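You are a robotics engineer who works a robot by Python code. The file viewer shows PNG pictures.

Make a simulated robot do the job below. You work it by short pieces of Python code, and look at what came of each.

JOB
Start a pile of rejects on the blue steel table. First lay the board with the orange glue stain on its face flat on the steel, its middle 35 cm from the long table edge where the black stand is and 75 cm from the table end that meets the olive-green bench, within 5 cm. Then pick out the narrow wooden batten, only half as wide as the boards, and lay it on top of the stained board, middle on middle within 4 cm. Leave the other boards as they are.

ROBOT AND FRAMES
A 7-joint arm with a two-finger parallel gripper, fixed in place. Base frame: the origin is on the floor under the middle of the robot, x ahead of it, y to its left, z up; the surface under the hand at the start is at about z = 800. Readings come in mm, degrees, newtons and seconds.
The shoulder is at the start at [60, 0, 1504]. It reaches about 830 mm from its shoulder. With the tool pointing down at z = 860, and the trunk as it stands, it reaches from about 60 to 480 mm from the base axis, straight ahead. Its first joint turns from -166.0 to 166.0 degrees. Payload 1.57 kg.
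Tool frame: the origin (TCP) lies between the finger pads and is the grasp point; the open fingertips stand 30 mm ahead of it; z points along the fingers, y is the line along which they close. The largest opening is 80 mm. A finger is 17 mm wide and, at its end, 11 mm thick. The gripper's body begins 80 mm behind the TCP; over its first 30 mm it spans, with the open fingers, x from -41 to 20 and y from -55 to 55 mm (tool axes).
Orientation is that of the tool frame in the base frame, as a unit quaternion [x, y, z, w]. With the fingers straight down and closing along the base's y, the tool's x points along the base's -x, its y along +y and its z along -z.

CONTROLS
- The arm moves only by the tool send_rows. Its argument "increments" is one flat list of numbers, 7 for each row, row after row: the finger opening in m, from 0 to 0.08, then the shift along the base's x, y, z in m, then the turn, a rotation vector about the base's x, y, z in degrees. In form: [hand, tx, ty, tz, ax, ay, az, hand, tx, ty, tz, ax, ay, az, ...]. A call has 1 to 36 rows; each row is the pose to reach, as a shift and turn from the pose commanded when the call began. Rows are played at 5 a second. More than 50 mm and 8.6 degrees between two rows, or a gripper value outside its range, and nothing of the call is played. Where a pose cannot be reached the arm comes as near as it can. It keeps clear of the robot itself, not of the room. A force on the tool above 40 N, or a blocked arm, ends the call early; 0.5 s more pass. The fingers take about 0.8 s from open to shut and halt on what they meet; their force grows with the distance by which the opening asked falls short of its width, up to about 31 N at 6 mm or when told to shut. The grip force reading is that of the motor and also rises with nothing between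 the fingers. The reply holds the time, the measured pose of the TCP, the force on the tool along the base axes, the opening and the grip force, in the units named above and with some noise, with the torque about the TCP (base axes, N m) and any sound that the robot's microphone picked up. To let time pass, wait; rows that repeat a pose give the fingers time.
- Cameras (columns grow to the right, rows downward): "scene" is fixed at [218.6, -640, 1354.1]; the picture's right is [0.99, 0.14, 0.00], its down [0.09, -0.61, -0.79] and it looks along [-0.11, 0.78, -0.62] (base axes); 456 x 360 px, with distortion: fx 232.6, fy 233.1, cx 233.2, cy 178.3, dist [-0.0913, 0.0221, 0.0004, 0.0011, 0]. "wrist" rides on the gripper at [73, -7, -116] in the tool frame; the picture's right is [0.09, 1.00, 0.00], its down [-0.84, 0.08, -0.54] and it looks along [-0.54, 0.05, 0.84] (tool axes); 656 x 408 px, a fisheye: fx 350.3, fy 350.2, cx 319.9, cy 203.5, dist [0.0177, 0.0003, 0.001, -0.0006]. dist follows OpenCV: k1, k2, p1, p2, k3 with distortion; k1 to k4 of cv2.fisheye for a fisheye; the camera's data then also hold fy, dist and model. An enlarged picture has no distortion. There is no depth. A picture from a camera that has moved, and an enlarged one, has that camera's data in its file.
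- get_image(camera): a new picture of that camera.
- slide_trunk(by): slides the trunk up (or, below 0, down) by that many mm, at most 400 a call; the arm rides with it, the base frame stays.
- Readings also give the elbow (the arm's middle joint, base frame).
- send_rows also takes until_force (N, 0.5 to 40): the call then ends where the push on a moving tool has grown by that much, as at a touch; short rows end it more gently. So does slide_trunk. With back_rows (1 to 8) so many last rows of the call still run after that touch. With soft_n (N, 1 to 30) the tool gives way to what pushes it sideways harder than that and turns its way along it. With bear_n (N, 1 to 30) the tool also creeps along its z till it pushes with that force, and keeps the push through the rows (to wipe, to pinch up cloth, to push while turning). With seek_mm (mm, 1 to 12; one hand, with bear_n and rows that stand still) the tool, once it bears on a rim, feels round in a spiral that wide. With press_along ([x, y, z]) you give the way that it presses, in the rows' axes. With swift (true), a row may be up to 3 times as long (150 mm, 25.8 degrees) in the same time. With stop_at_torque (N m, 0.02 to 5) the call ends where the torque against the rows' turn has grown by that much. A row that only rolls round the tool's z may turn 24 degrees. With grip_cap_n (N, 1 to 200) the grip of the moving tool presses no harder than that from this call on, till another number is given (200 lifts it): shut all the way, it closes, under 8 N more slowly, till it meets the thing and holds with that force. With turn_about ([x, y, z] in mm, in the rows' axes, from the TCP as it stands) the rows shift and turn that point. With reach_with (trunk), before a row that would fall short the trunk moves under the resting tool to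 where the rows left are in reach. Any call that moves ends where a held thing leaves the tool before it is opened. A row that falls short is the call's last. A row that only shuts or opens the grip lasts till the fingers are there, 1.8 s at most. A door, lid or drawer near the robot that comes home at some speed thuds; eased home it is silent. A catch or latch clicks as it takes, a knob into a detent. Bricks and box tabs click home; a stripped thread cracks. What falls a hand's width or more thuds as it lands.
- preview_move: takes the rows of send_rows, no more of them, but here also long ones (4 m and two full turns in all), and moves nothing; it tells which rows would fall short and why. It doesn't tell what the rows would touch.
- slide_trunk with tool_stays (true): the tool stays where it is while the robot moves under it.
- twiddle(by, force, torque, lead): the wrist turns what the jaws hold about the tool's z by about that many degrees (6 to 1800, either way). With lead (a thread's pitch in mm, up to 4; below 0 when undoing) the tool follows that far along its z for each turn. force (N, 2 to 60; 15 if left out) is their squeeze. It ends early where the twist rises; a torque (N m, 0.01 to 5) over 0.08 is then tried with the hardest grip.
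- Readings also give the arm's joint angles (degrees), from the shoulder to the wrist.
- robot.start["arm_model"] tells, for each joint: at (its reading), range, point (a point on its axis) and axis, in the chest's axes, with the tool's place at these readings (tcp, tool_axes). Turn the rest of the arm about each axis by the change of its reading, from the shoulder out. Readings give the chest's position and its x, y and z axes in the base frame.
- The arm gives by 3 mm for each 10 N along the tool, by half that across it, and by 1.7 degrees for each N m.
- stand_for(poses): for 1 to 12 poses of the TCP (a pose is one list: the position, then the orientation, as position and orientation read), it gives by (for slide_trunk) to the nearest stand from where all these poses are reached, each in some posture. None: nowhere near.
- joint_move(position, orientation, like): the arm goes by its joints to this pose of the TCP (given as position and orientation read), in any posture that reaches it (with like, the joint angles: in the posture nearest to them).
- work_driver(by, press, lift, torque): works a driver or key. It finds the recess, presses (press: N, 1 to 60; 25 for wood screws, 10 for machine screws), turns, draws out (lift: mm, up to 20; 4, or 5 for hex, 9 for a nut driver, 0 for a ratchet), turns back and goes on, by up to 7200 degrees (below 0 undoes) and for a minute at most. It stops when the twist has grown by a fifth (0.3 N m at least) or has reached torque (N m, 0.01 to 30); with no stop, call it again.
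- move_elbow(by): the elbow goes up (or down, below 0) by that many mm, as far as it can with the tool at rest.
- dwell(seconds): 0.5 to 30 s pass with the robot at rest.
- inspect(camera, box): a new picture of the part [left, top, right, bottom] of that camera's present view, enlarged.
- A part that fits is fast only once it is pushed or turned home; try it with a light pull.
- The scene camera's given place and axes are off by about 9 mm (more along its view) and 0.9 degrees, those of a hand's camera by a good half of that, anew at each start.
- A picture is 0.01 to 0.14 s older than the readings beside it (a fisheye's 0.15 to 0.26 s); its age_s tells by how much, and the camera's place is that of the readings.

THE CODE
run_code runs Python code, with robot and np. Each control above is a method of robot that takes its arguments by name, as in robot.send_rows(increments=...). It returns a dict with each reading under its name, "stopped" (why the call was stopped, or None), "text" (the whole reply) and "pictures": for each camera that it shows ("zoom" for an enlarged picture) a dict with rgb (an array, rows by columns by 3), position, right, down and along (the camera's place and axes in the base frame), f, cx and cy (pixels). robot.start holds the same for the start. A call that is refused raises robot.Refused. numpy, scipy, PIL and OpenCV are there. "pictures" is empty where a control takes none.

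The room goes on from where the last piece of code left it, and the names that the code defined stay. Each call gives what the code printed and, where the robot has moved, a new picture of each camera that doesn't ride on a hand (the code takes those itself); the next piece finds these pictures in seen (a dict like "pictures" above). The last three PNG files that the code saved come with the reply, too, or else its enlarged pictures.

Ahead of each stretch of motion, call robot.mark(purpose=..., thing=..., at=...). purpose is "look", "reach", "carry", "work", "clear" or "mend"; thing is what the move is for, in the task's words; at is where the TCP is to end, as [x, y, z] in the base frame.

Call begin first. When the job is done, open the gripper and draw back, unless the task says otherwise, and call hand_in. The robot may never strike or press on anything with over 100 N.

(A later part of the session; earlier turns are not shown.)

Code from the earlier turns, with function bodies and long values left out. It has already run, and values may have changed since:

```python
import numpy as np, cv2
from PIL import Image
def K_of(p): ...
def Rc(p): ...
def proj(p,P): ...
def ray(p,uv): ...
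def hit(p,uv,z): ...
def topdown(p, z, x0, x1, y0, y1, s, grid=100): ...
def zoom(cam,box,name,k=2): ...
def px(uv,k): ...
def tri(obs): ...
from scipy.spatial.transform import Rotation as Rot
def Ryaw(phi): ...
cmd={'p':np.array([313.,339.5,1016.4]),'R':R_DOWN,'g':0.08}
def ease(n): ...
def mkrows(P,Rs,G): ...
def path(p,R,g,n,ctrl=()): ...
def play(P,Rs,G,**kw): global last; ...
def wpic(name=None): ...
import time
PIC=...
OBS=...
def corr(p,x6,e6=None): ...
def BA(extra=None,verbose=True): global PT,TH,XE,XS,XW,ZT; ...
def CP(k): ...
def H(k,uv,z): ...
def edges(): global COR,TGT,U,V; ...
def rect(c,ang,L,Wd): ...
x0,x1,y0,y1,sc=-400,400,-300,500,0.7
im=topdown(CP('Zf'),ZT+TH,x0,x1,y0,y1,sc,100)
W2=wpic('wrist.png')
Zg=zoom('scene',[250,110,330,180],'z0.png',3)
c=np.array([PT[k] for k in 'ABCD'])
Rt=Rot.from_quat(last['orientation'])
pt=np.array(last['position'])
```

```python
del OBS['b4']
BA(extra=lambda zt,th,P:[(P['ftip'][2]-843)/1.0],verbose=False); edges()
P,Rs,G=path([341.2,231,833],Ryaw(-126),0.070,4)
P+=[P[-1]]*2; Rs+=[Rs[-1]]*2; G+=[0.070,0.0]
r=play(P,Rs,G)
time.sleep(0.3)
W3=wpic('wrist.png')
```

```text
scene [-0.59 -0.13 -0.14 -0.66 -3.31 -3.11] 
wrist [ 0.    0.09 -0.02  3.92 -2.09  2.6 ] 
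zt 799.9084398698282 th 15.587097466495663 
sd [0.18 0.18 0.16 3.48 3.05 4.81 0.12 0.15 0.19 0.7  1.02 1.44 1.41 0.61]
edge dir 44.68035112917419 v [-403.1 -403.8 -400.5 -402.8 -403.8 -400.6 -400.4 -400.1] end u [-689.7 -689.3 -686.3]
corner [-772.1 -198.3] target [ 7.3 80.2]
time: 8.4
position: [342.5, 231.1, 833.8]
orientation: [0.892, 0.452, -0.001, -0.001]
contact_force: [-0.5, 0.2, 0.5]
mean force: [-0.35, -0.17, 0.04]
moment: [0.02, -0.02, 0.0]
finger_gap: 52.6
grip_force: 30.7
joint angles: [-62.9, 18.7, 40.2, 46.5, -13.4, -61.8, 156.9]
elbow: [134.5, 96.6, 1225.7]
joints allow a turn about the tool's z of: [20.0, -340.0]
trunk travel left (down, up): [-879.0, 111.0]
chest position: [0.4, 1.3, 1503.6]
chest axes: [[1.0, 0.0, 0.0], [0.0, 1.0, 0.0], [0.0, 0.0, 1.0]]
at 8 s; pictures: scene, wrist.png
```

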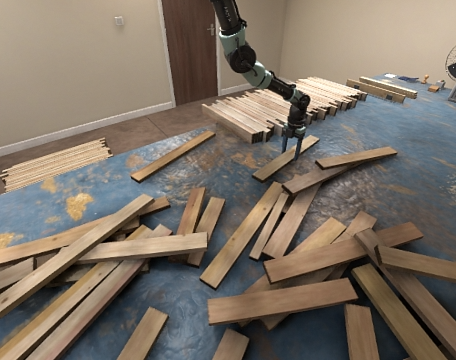

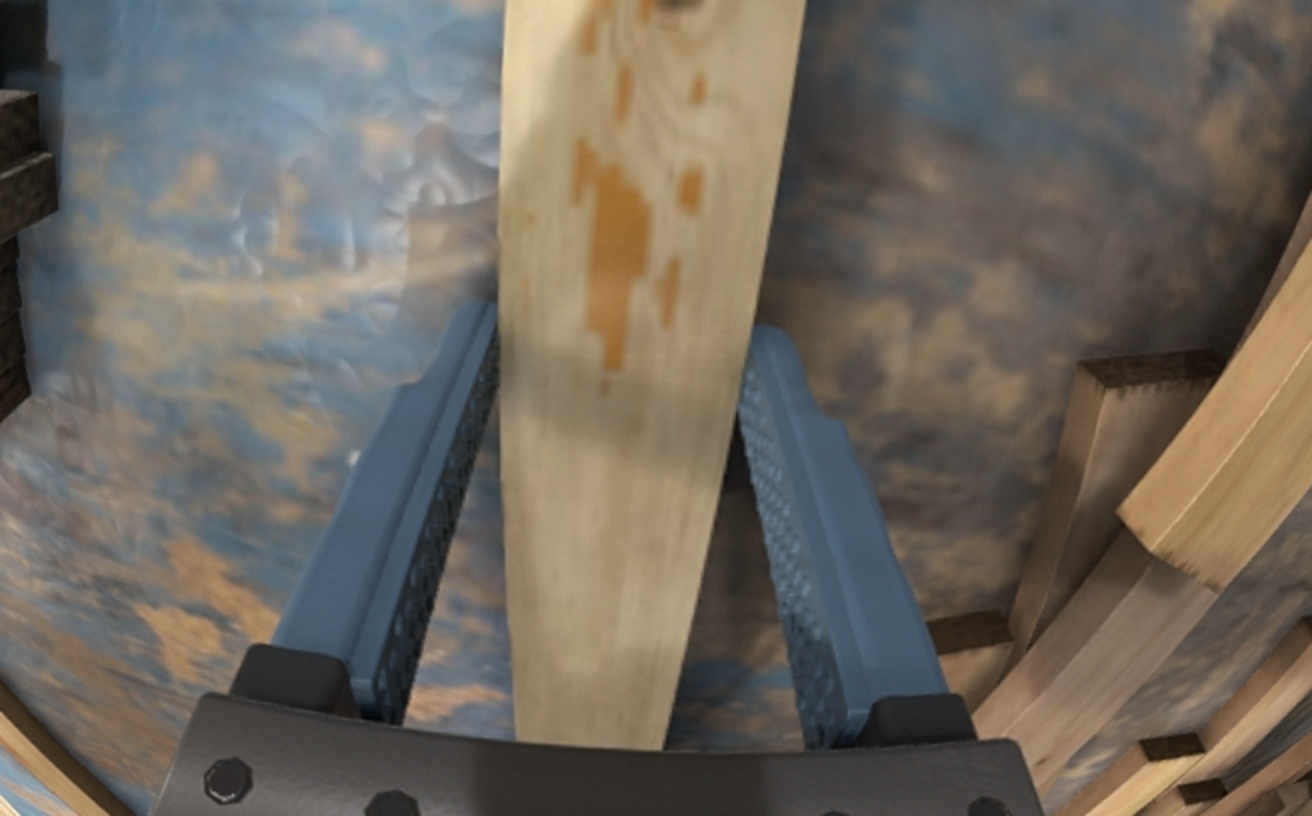

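```python
T1=np.array([11.,84.])
P,Rs,G=path([*T1,872],Ryaw(-142),0.0,16,ctrl=[[341,231,930],[260,170,930],[20,88,930]])
pv=robot.preview_move(increments=mkrows(P+[np.array([*T1,830.])],Rs+[Rs[-1]],G+[0.0]))['text']; print(pv)
if pv.startswith('every row is in reach'):
    robot.mark(purpose='carry',thing='board with the orange glue stain',at=[11,84,834])
    r=play(P,Rs,G)
    time.sleep(0.3)
    W4=wpic('wrist.png')
    Zh=zoom('scene',[120,110,280,236],'z0.png',3)
```

```text
every row is in reach
time: 13.1
position: [11.6, 84.5, 874.3]
orientation: [0.945, 0.327, 0.0, 0.001]
contact_force: [0.4, -0.1, -1.0]
moment: [0.01, -0.01, -0.01]
finger_gap: 52.6
grip_force: 31.4
joint angles: [5.4, -59.0, -14.0, 103.9, -16.6, -46.9, 155.3]
elbow: [-179.2, 30.7, 1324.7]
joints allow a turn about the tool's z of: [210.0, -360.0]
trunk travel left (down, up): [-879.0, 111.0]
chest position: [0.4, 1.6, 1504.2]
chest axes: [[1.0, 0.0, 0.0], [0.0, 1.0, -0.0002], [0.0, 0.0002, 1.0]]
at 13 s; pictures: scene, wrist.png, z0.png
```

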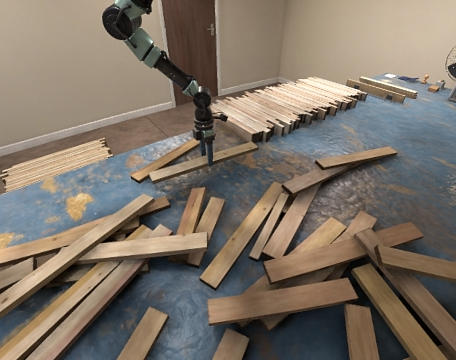

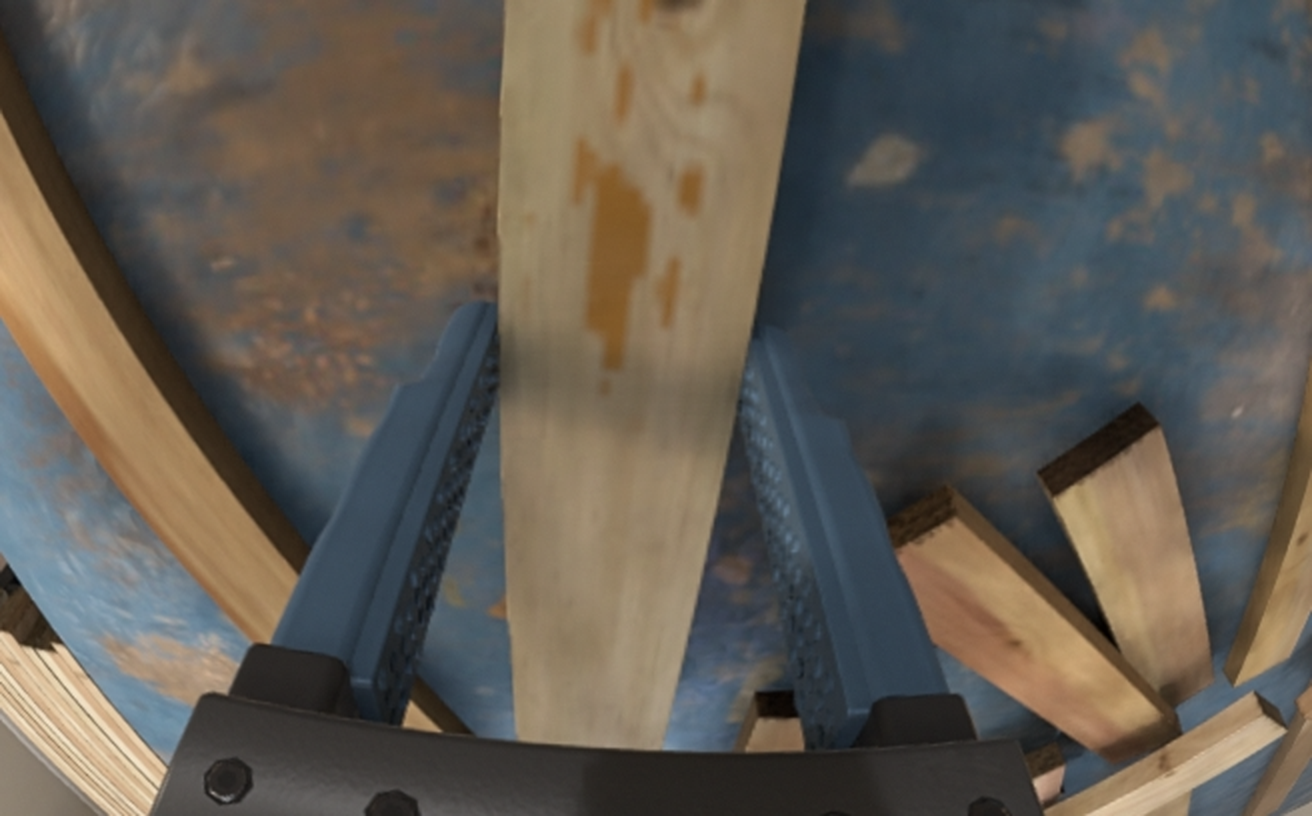

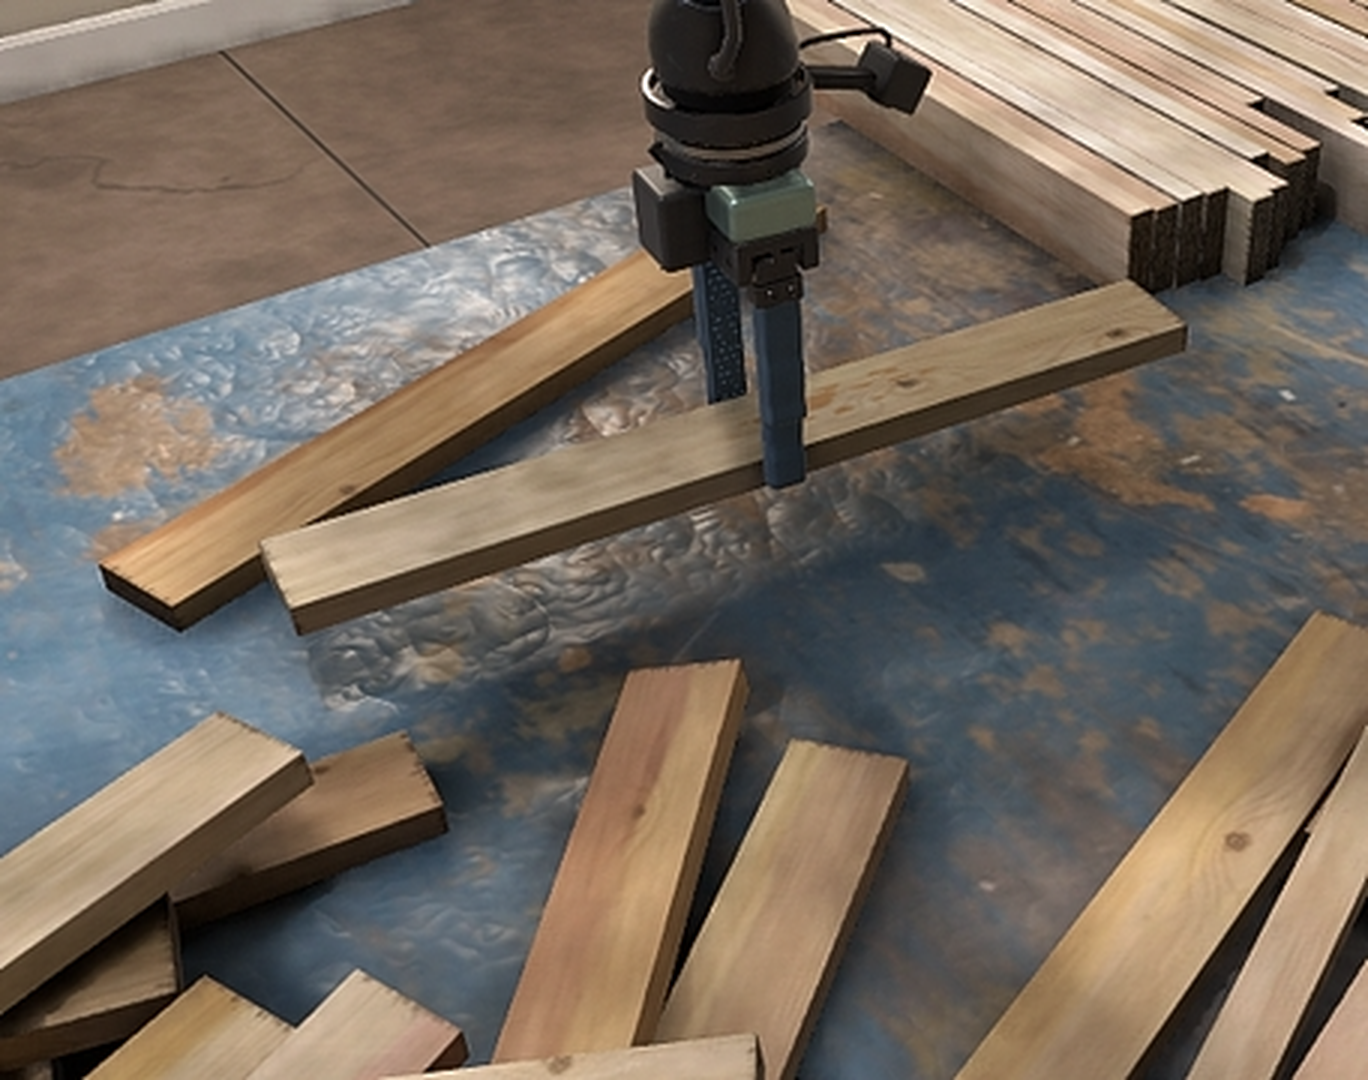

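```python
PIC['Zh']=(Zh,3,'s',None)
c=H('Zh',[(1128,278),(1187,324),(293,607),(259,541)],ZT+TH+40.5); print(c,c.mean(0),(c.mean(0)[:2]-COR)@U,(c.mean(0)[:2]-COR)@V)
PIC['W4']=(W4,2,'w',3)
print('edge v from wrist',H('W4',[(0,550),(63,641),(165,762)],ZT)[:,:2]@V)
if np.linalg.norm(c.mean(0)[:2]-T1)<8:
    P=[np.array([*T1,z]) for z in (862,850,842,837,834,832,830,828)]
    r=play(P,[Ryaw(-142)]*len(P),[0.0]*len(P),until_force=4)
```

```text
[[ 172.   246.7  856. ]
 [ 204.9  205.   856. ]
 [-145.1  -71.1  856. ]
 [-177.9  -30.7  856. ]] [ 13.5  87.5 856. ] 759.52219825746 349.1596939824847
edge v from wrist [-400.4 -400.4 -398.9]
time: 15.6
position: [12.5, 82.4, 833.1]
orientation: [0.945, 0.327, 0.0, 0.001]
contact_force: [0.1, -0.5, -1.6]
moment: [0.01, -0.01, -0.02]
finger_gap: 52.6
grip_force: 31.0
joint angles: [10.0, -53.9, -12.9, 93.3, -16.1, -41.2, 151.8]
elbow: [-159.3, 46.7, 1304.2]
joints allow a turn about the tool's z of: [210.0, -360.0]
trunk travel left (down, up): [-880.0, 110.0]
chest position: [0.4, 1.3, 1504.4]
chest axes: [[1.0, 0.0, 0.0], [0.0, 1.0, 0.0], [0.0, 0.0, 1.0]]
stopped in row 7: the force on the tool changed by as much as was asked; the commanded pose now lies on the row's line, as far along as the tool got
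at 16 s; pictures: scene
```

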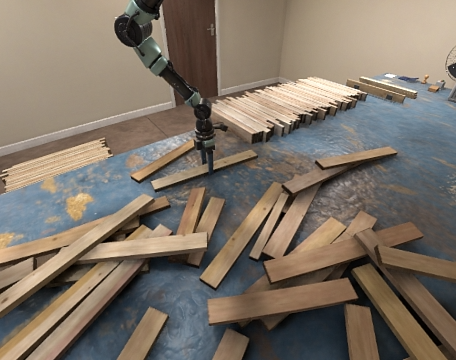

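```python
cmd.update(p=np.array([11,84,833.1]),R=Ryaw(-142))
def HZ(k,uv,xy):
    p=CP(k); d=ray(p,px(uv,PIC[k][1]))[0]; o=p['position']; t=((np.array(xy[:2])-o[:2])@d[:2])/(d[:2]@d[:2]); return o+d*t
Zb2=zoom('scene',[240,180,320,265],'z0.png',3); PIC['Zb2']=(Zb2,3,'s',None)
Zp=zoom('scene',[140,120,270,210],'z1.png',3); PIC['Zp']=(Zp,3,'s',None)
nb=H('Zb',[(398,939),(490,979)],ZT); print('near bottom',nb,np.linalg.norm(nb[0]-nb[1]))
nt=H('Zb',[(398,907),(494,950)],ZT+TH); print('near top',nt)
ft=H('Zb',[(741,239),(818,262)],PT['bat_fl'][2]); print('far top',ft,np.linalg.norm(ft[0]-ft[1]))
BC=(nt.mean(0)+ft.mean(0))/2; d=ft.mean(0)-nt.mean(0); print('centre',BC,'len',np.linalg.norm(d),'dir',np.degrees(np.arctan2(d[1],d[0])),'pitch',np.degrees(np.arcsin(d[2]/np.linalg.norm(d))))
bu=np.r_[d[:2]/np.linalg.norm(d[:2]),0]; bv=np.array([bu[1],-bu[0],0])
def loc(X): X=np.atleast_2d(X); return np.c_[(X-BC)@bu,(X-BC)@bv,X[:,2]-ZT]
print('yellow right edge',loc(H('Zb',[(767,210),(640,392),(168,1078)],ZT+TH)))
for z in (16,26,32): print(z,'right board left edge',loc(H('Zb',[(908,272),(787,458),(535,866)],ZT+z)))
print(loc([PT[k] for k in ('knotR','un2','up1','up2')]))
```

```text
near bottom [[ 210.7 -286.3  799.9]
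 [ 234.6 -294.2  799.9]] 25.183683768536355
near top [[ 210.1 -287.2  815.5]
 [ 234.7 -295.8  815.5]]
far top [[297.2 -45.7 835.9]
 [321.  -53.2 835.9]] 24.923109750646734
centre [ 265.8 -170.5  825.7] len 257.9648856591148 dir 70.29589313571464 pitch 4.53480612887669
yellow right edge [[ 168.9  -14.3   15.6]
 [  69.1  -22.3   15.6]
 [-195.5  -41.9   15.6]]
16 right board left edge [[ 160.6   35.9   16. ]
 [  63.3   26.4   16. ]
 [-101.9   13.    16. ]]
26 right board left edge [[ 149.2   37.3   26. ]
 [  53.7   28.    26. ]
 [-108.5   14.8   26. ]]
32 right board left edge [[ 142.3   38.2   32. ]
 [  48.    28.9   32. ]
 [-112.4   15.9   32. ]]
[[ 68.7  77.5  25.7]
 [ 64.8  26.3  15.4]
 [157.2 -21.5  48.2]
 [131.9  24.4  44.8]]
at 16 s; pictures: z0.png, z1.png
```

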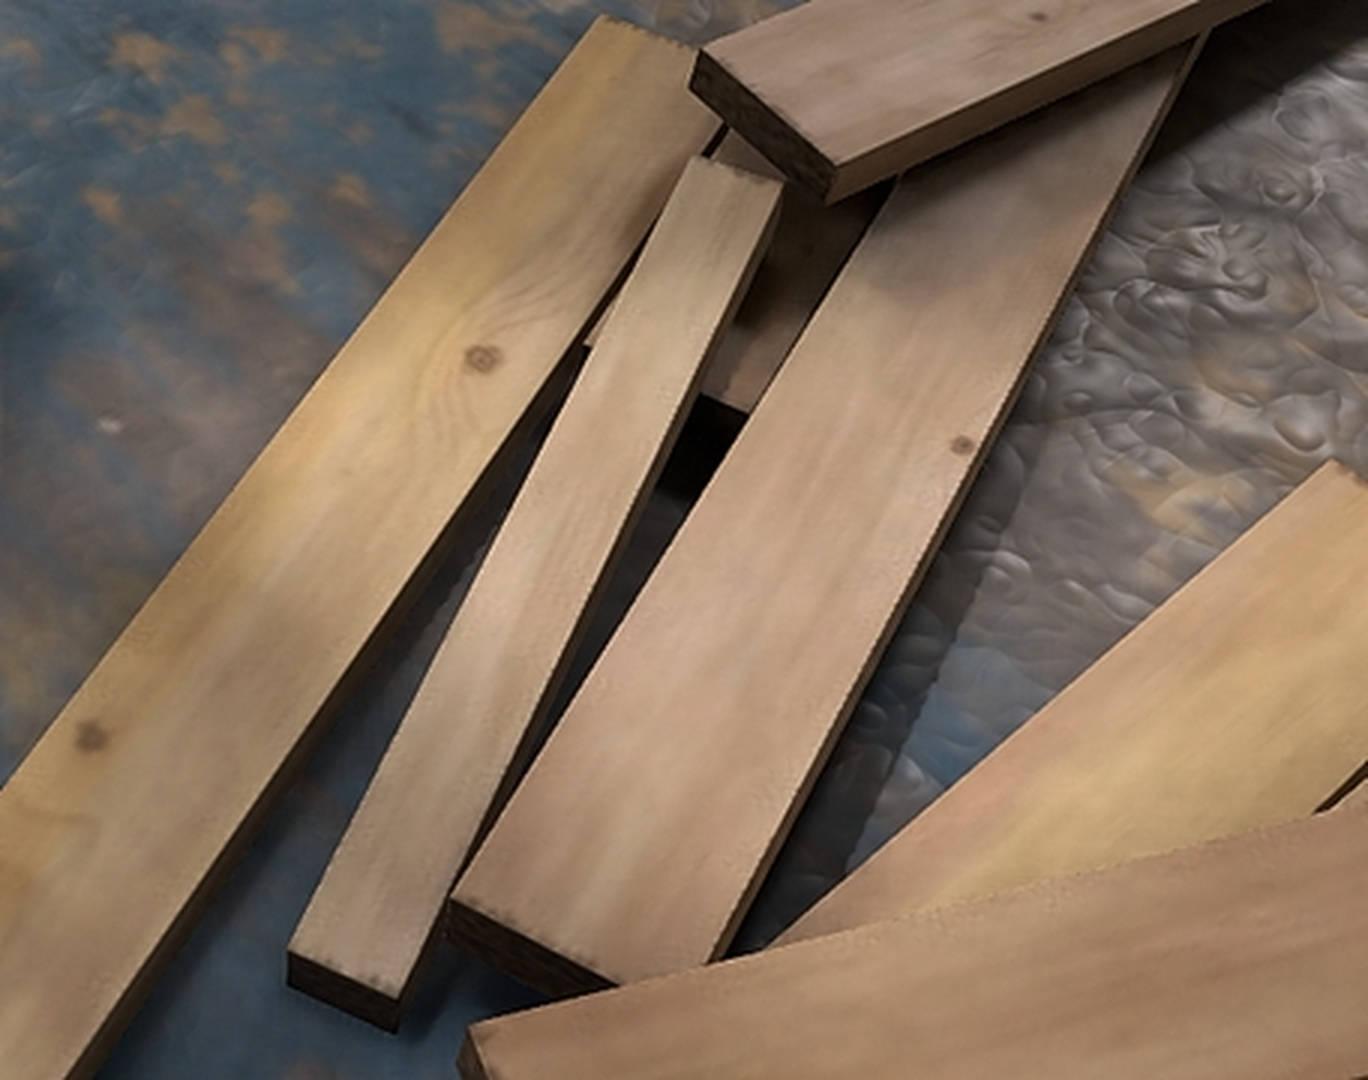

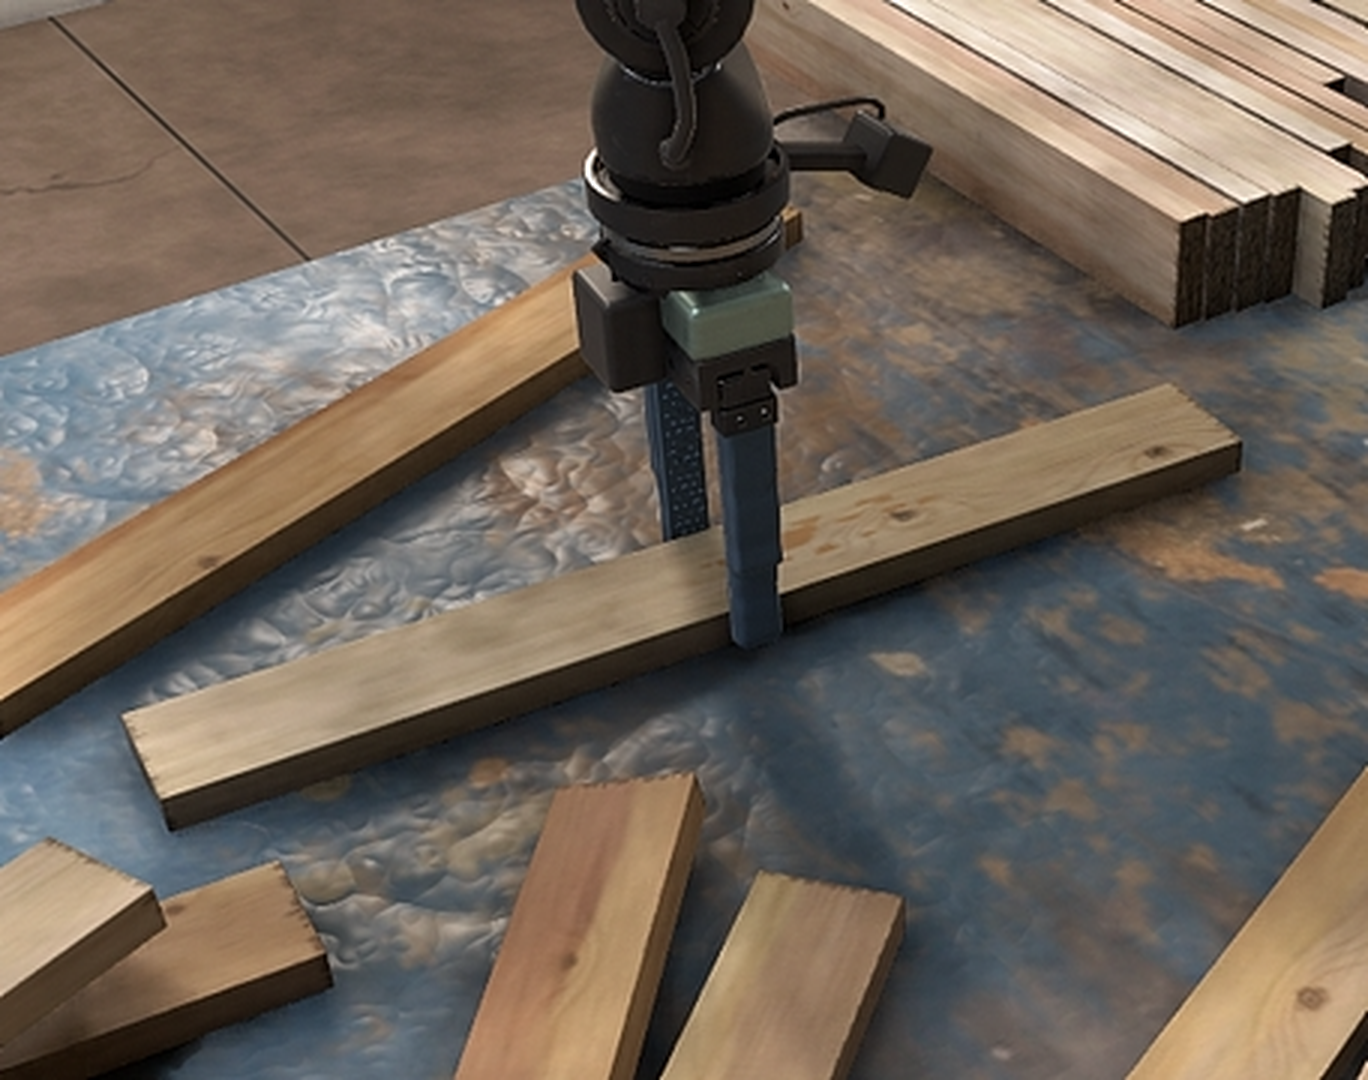

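```python
RB=Rot.from_rotvec(bv*np.radians(4.5))*Ryaw(70.3-180)
zt_ax=RB.apply([0,0,1])
tip=BC+bu*72+bv*(-1.5); tip[2]=ZT+19.5
GB=tip-30*zt_ax; HB=GB-36*zt_ax; print(GB,HB)
P2,R2,G2=path(HB,RB,0.034,16,ctrl=[[11,84,930],[60,50,935],[HB[0]-3,HB[1]-3,935]])
pv=robot.preview_move(increments=mkrows(P2+[GB],R2+[RB],G2+[0.034]))['text']; print(pv)
if pv.startswith('every row is in reach'):
    robot.mark(purpose='clear',thing='board with the orange glue stain',at=[11,84,870])
    R0=cmd['R']
    r=play([np.array([11,84,z]) for z in (833.1,845,870)],[R0]*3,[0.068]*3)
    robot.mark(purpose='reach',thing='narrow wooden batten',at=[float(x) for x in GB])
    r=play(*path(HB,RB,0.034,14,ctrl=[[20,78,925],[HB[0]-5,HB[1],940]]))
    time.sleep(0.3)
    W5=wpic('wrist.png')
    Z5=zoom('wrist',[230,90,400,260],'z0.png',2)
    Zi=zoom('scene',[240,150,330,265],'z1.png',3)
```

```text
[ 287.8 -104.4  849.3] [ 286.9 -107.1  885.2]
every row is in reach
time: 16.9
position: [8.9, 84.9, 871.4]
orientation: [0.945, 0.327, -0.001, 0.0]
contact_force: [0.1, -0.2, -0.2]
moment: [0.0, 0.0, -0.02]
finger_gap: 67.5
grip_force: 0.1
joint angles: [9.9, -59.7, -13.1, 103.1, -16.1, -45.2, 150.2]
elbow: [-177.2, 49.0, 1327.8]
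joints allow a turn about the tool's z of: [210.0, -360.0]
trunk travel left (down, up): [-880.0, 110.0]
chest position: [0.4, 1.3, 1504.4]
chest axes: [[1.0, 0.0, 0.0], [0.0, 1.0, 0.0], [0.0, 0.0, 1.0]]
time: 20.1
position: [287.7, -107.1, 886.5]
orientation: [0.816, 0.577, 0.033, -0.025]
contact_force: [0.2, 0.0, -1.2]
moment: [0.0, -0.02, -0.01]
finger_gap: 33.4
grip_force: 0.1
joint angles: [-18.5, -15.8, 34.8, 89.4, 14.0, -76.5, 91.0]
elbow: [10.6, -35.8, 1209.9]
joints allow a turn about the tool's z of: [90.0, -330.0]
trunk travel left (down, up): [-880.0, 110.0]
chest position: [-0.3, 0.5, 1504.3]
chest axes: [[1.0, 0.0, -0.0001], [0.0, 1.0, 0.0], [0.0001, 0.0, 1.0]]
at 20 s; pictures: scene, wrist.png, z0.png, z1.png
```

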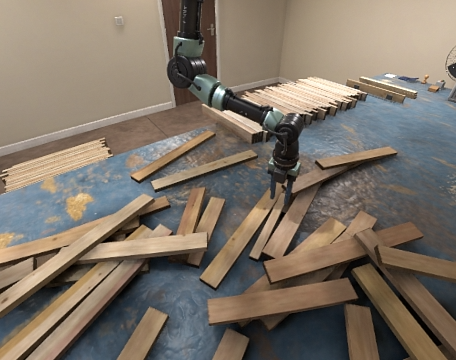

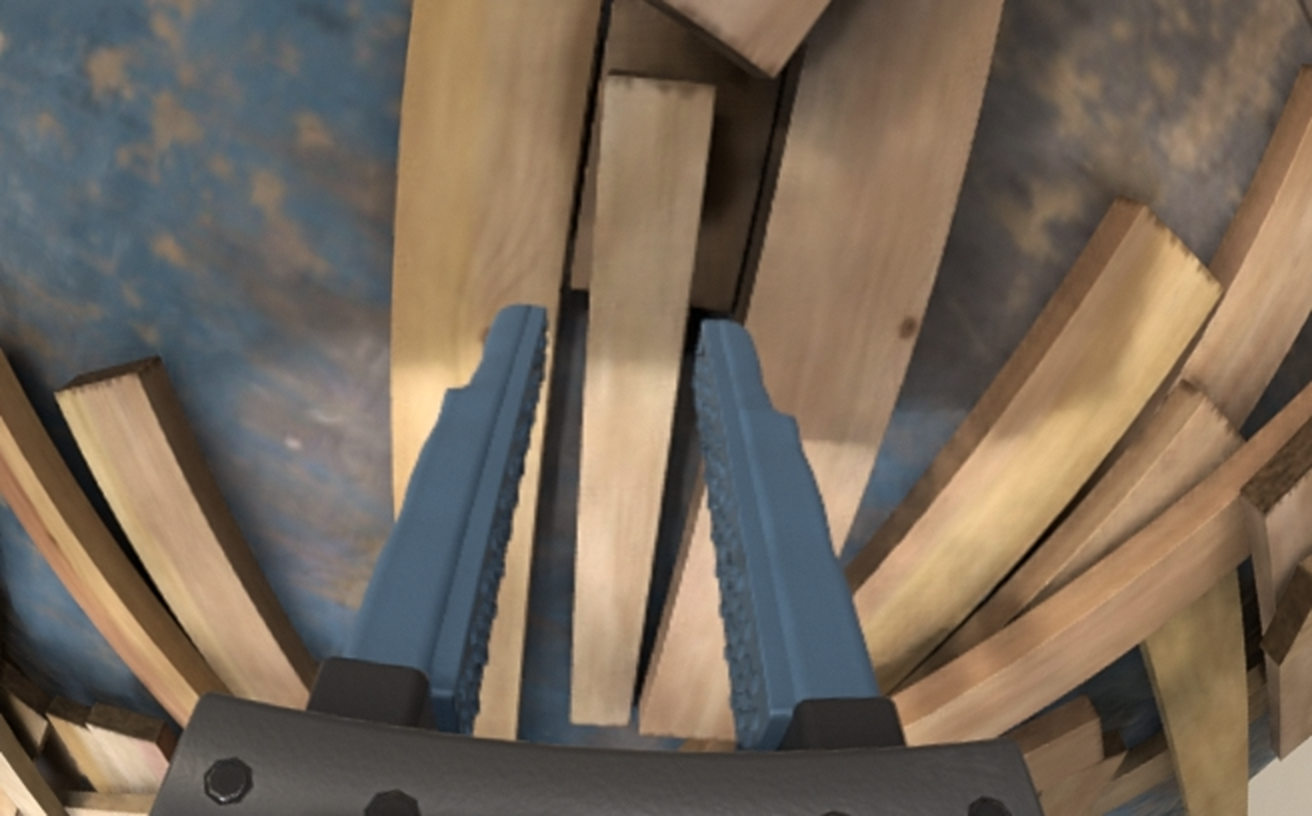

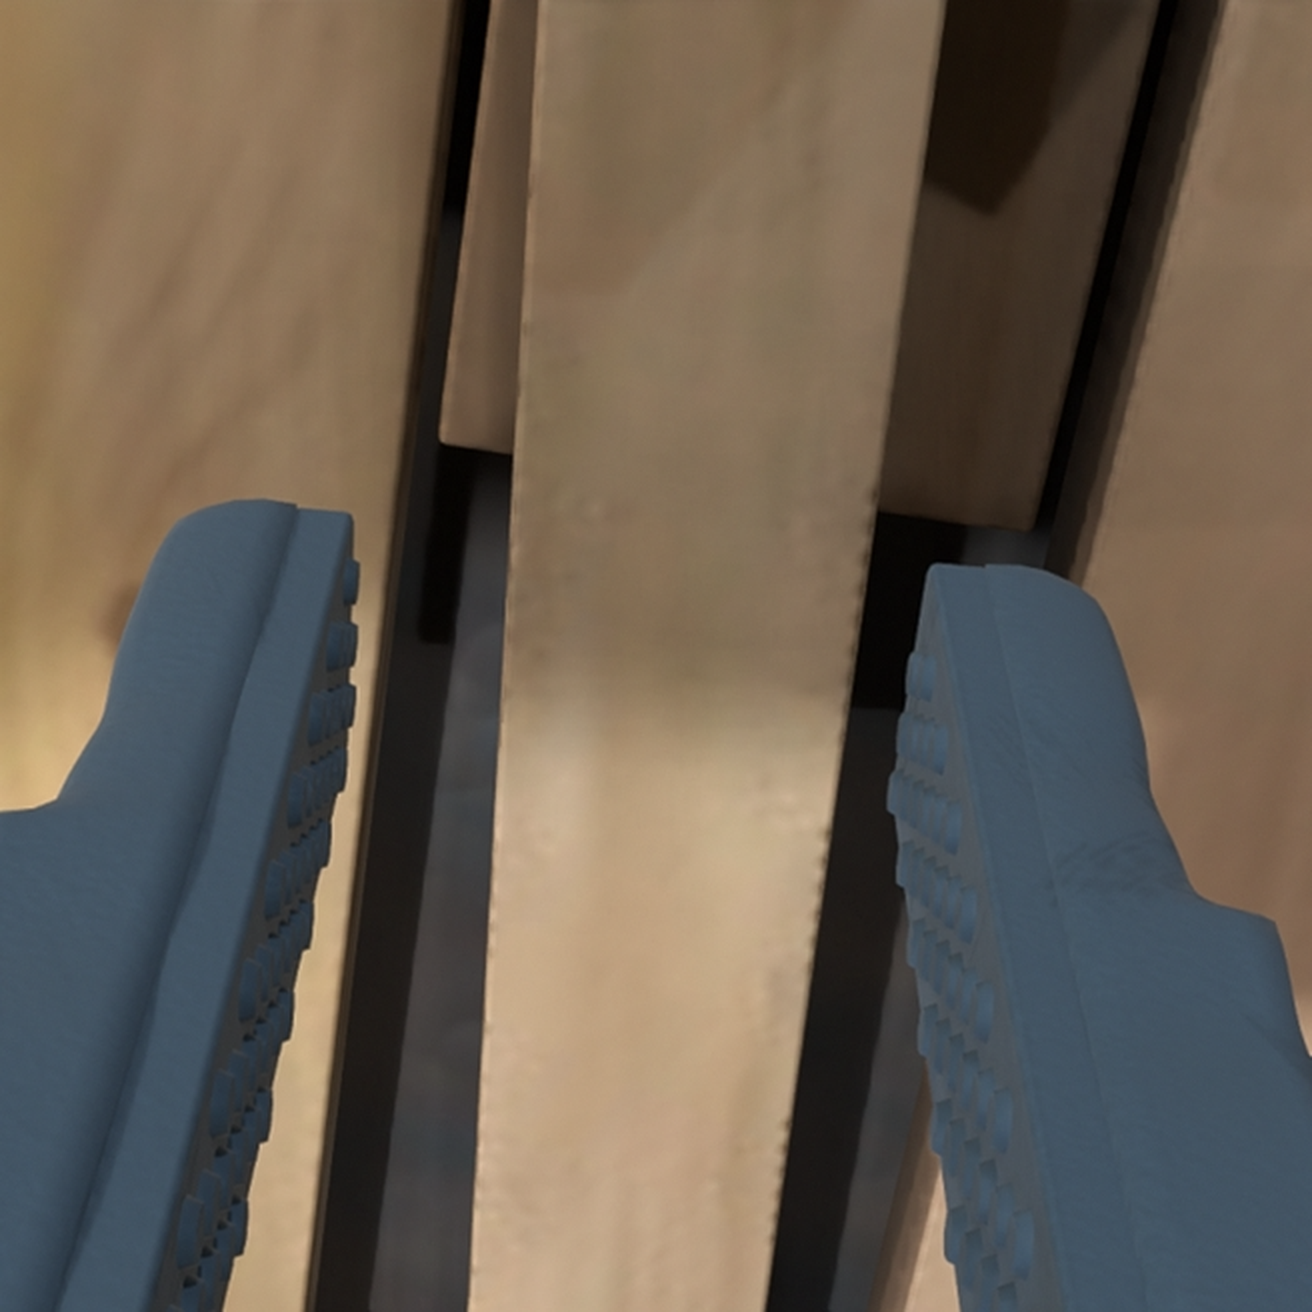

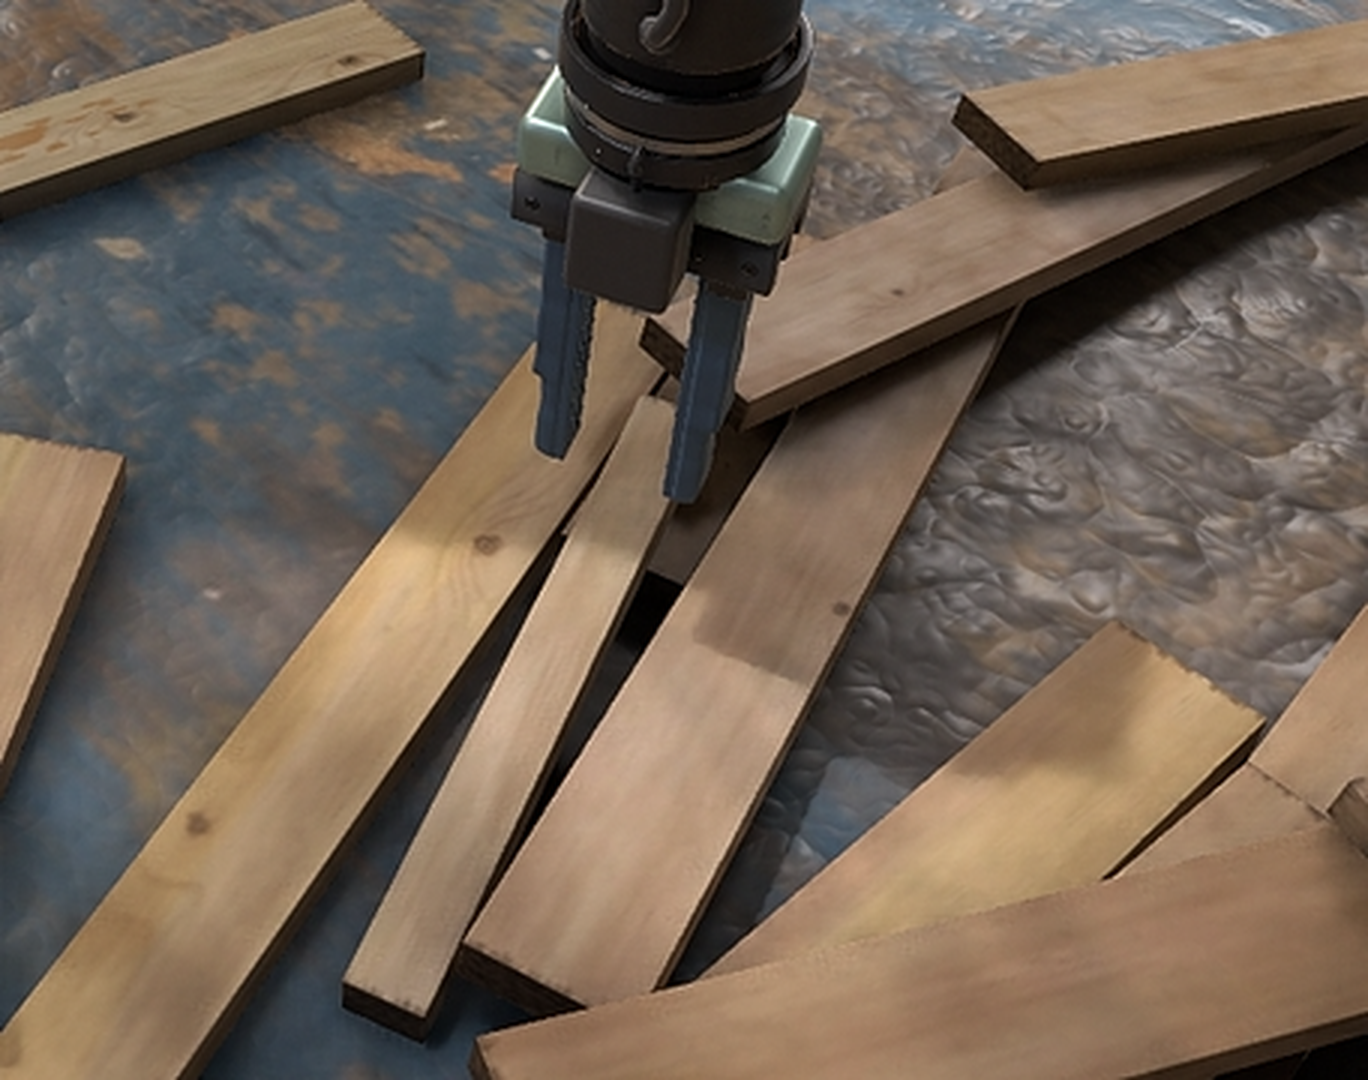

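```python
PIC['W5']=(W5,2,'w',4); PIC['Z5']=(Z5,2,'w',4); PIC['Zi']=(Zi,3,'s',None)
OBS['bat_fl'][1]['W5']=(607,74)
OBS['bat_fr']=('free',{'Zb2':(786,181),'W5':(716,86)})
OBS['bat_nl']=('free',{'Zb2':(287,950),'W5':(570,723)})
OBS['bat_nr']=('free',{'Zb2':(400,999),'W5':(628,725)})
OBS['rb_nl']=('free',{'Zb2':(449,900),'W5':(643,736)})
OBS['knotR'][1]['W5']=(908,327)
OBS['up2'][1]['W5']=(772,78)
OBS['un1']=('free',{'Z1b':(509,773),'Z5':(439,442)})
OBS['un2']=('free',{'Z1b':(752,800),'Z5':(1033,531)})
OBS['speck5']=('tab',{'Zb2':(109,425),'W5':(293,443),'W4':(1237,412)})
BA(extra=lambda zt,th,P:[(P['ftip'][2]-843)/1.0],verbose=True); edges()
Rt=Rot.from_quat(last['orientation']); pt=np.array(last['position'])
def T(X): return Rt.inv().apply(np.array(X)-pt)
for k in ('bat_fl','bat_fr','bat_nl','bat_nr','rb_nl','un1','un2','up2','knotR'): print(k,T(PT[k]))
# finger corners on the tool plane z=30
p=CP('Z5'); o=T(p['position'])
for uv in ((352,513),(185,520),(930,565),(1098,605)):
    d=Rt.inv().apply(ray(p,px(uv,2))[0]); print('finger',o+d*(29-o[2])/d[2])
for z in (24,28): print('right board edge',T(H('Z5',[(1222,0),(1152,300),(1085,580)],ZT+z)))
print('batten edges',T(H('Z5',[(512,500),(877,520)],ZT+31)))
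```

```text
A [450.4 427.5 815.6] [0.3, 0.1]
B [492.1 398.3 815.5] [0.9, 0.7]
C [232.5  34.6 815.6] [0.4, 0.2, 0.3, 0.5]
D [190.7  65.2 815.5] [0.7, 0.7]
k1 [464.1 374.8 815.6] [0.5, 0.2]
k2 [390.2 291.8 815.6] [0.9, 0.8, 1.2]
speck [260.1 234.  799.9] [0.4, 0.3, 0.2]
dark [288.7 229.3 799.8] [1.4, 0.9, 0.3, 0.8]
speck2 [152.9 174.5 799.9] [0.1, 0.0]
y_far [276.1  37.  815.2] [0.8, 0.7, 1.4]
knotY [ 247.2 -109.4  815.7] [0.5, 0.3]
knotR [ 365.  -131.1  825.6] [0.6, 1.0, 0.8]
bat_fl [298.9 -45.5 836. ] [0.9, 0.5, 0.7]
up1 [300.5 -15.4 848.1] [0.1, 0.1]
up2 [335.  -54.3 844.6] [1.1, 0.8, 1.1]
un2 [ 315.9 -119.5  814.7] [1.7, 0.5]
L1 [-274.   -11.8  815. ] [0.7, 0.5]
L2 [-226.4  -35.8  814.7] [0.4, 0.3]
L3 [-226.5  -35.6  800. ] [0.4, 0.3]
Lk [-184.5   58.5  815.5] [0.1, 0.0]
speck3 [-297.1   42.6  799.9] [0.5, 0.3]
spot [-554.8 -190.7  799.9] [0.2, 0.7]
E1 [168.5 315.8 854.2] [0.7, 0.2]
E2 [168.2 316.2 800. ] [0.6, 0.8, 1.1]
b2b [458.7 105.2 850.1] [0.5, 0.4, 1.5, 0.9]
upk [396.4  22.8 840.3] [0.4, 0.5]
speck4 [213.7 167.2 799.9] [0.2, 0.1]
dot [372.9 257.4 815.6] [0.9, 0.4, 0.7, 0.6]
dot2 [336.3 228.6 815.7] [0.7, 0.3, 0.5, 0.4]
ftip [315.5 258.  843.2] [0.5, 0.2]
bat_fr [322.8 -54.  837.4] [1.1, 0.4]
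bat_nl [ 214.5 -289.4  815.5] [0.5, 0.5]
bat_nr [ 239.  -297.1  815. ] [0.5, 0.5]
rb_nl [ 248.1 -283.5  832.1] [2.0, 2.0]
un1 [ 272.6 -101.4  814.3] [0.1, 0.1]
speck5 [ 152.9 -134.   800. ] [1.2, 0.8, 0.5]
scene [-0.59 -0.5  -0.39  6.21 -2.28 -5.43] 
wrist [ 0.05  0.25 -0.31  3.73 -2.03  2.21] 
zt 799.9214244338062 th 15.659770635402802 
sd [0.16 0.1  0.09 1.81 2.51 2.73 0.1  0.09 0.09 0.59 0.94 1.19 1.37 0.54]
edge dir 45.0788312751889 v [-400.9 -401.7 -398.4 -400.7 -401.8 -398.6 -398.5 -398.2] end u [-690.5 -689.8 -686.5]
corner [-769.6 -205.5] target [ 7.8 78.4]
bat_fl [57.4 -9.8 55.5]
bat_fr [57.5 15.5 54. ]
bat_nl [-201.5   -8.1   54.6]
bat_nr [-200.6   17.6   55. ]
rb_nl [-183.4   21.6   39.3]
un1 [ -5.7 -15.9  72.1]
un2 [-8.2 30.9 71.3]
up2 [61.8 27.1 47.1]
knotR [-1.9 81.1 60.7]
finger [  7.9 -18.2  29. ]
finger [  6.4 -28.2  29. ]
finger [ 7.9 17.1 29. ]
finger [ 6.2 27.8 29. ]
right board edge [[34.6 36.  65.6]
 [13.8 35.  63.8]
 [-7.7 33.8 62.1]]
right board edge [[35.4 35.1 61.6]
 [15.2 34.1 59.9]
 [-5.9 33.  58.2]]
batten edges [[-2.5 -9.5 55.6]
 [-1.4 16.7 55.6]]
at 20 s; pictures: none, as the robot has not moved
```

```python
c0=cmd['p'].copy()
P=[c0+Rt.apply([2,2.7,0])*a+Rt.apply([0,0,z]) for a,z in ((0.6,8),(1,16),(1,24),(1,31),(1,37.5))]
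robot.mark(purpose='reach',thing='narrow wooden batten',at=[float(x) for x in P[-1]])
r=play(P,[RB]*5,[0.034]*5,until_force=6)
if r['stopped'] is None:
    r=play([P[-1]],[RB],[0.0])
time.sleep(0.3)
W6=wpic('wrist.png')
Zj=zoom('scene',[240,150,330,265],'z1.png',3)
```

```text
time: 22.0
position: [290.5, -104.1, 848.9]
orientation: [0.816, 0.576, 0.031, -0.024]
contact_force: [0.6, 0.3, 0.9]
moment: [0.04, 0.04, -0.02]
finger_gap: 33.4
grip_force: 0.1
joint angles: [-18.4, -11.8, 35.5, 78.9, 12.2, -69.5, 88.8]
elbow: [30.1, -26.8, 1203.4]
joints allow a turn about the tool's z of: [90.0, -350.0]
trunk travel left (down, up): [-880.0, 110.0]
chest position: [-0.4, 0.5, 1504.3]
chest axes: [[1.0, 0.0, 0.0], [0.0, 1.0, 0.0], [0.0, 0.0, 1.0]]
time: 22.6
position: [290.6, -104.2, 849.1]
orientation: [0.816, 0.576, 0.031, -0.024]
contact_force: [0.5, 1.1, 0.4]
mean force: [0.24, -0.26, 0.17]
moment: [0.02, -0.01, 0.01]
finger_gap: 25.2
grip_force: 30.9
joint angles: [-18.4, -11.8, 35.5, 78.9, 12.2, -69.5, 88.8]
elbow: [30.1, -26.8, 1203.4]
joints allow a turn about the tool's z of: [90.0, -350.0]
trunk travel left (down, up): [-880.0, 110.0]
chest position: [-0.4, 0.5, 1504.3]
chest axes: [[1.0, 0.0, 0.0], [0.0, 1.0, 0.0], [0.0, 0.0, 1.0]]
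at 23 s; pictures: scene, wrist.png, z1.png
```

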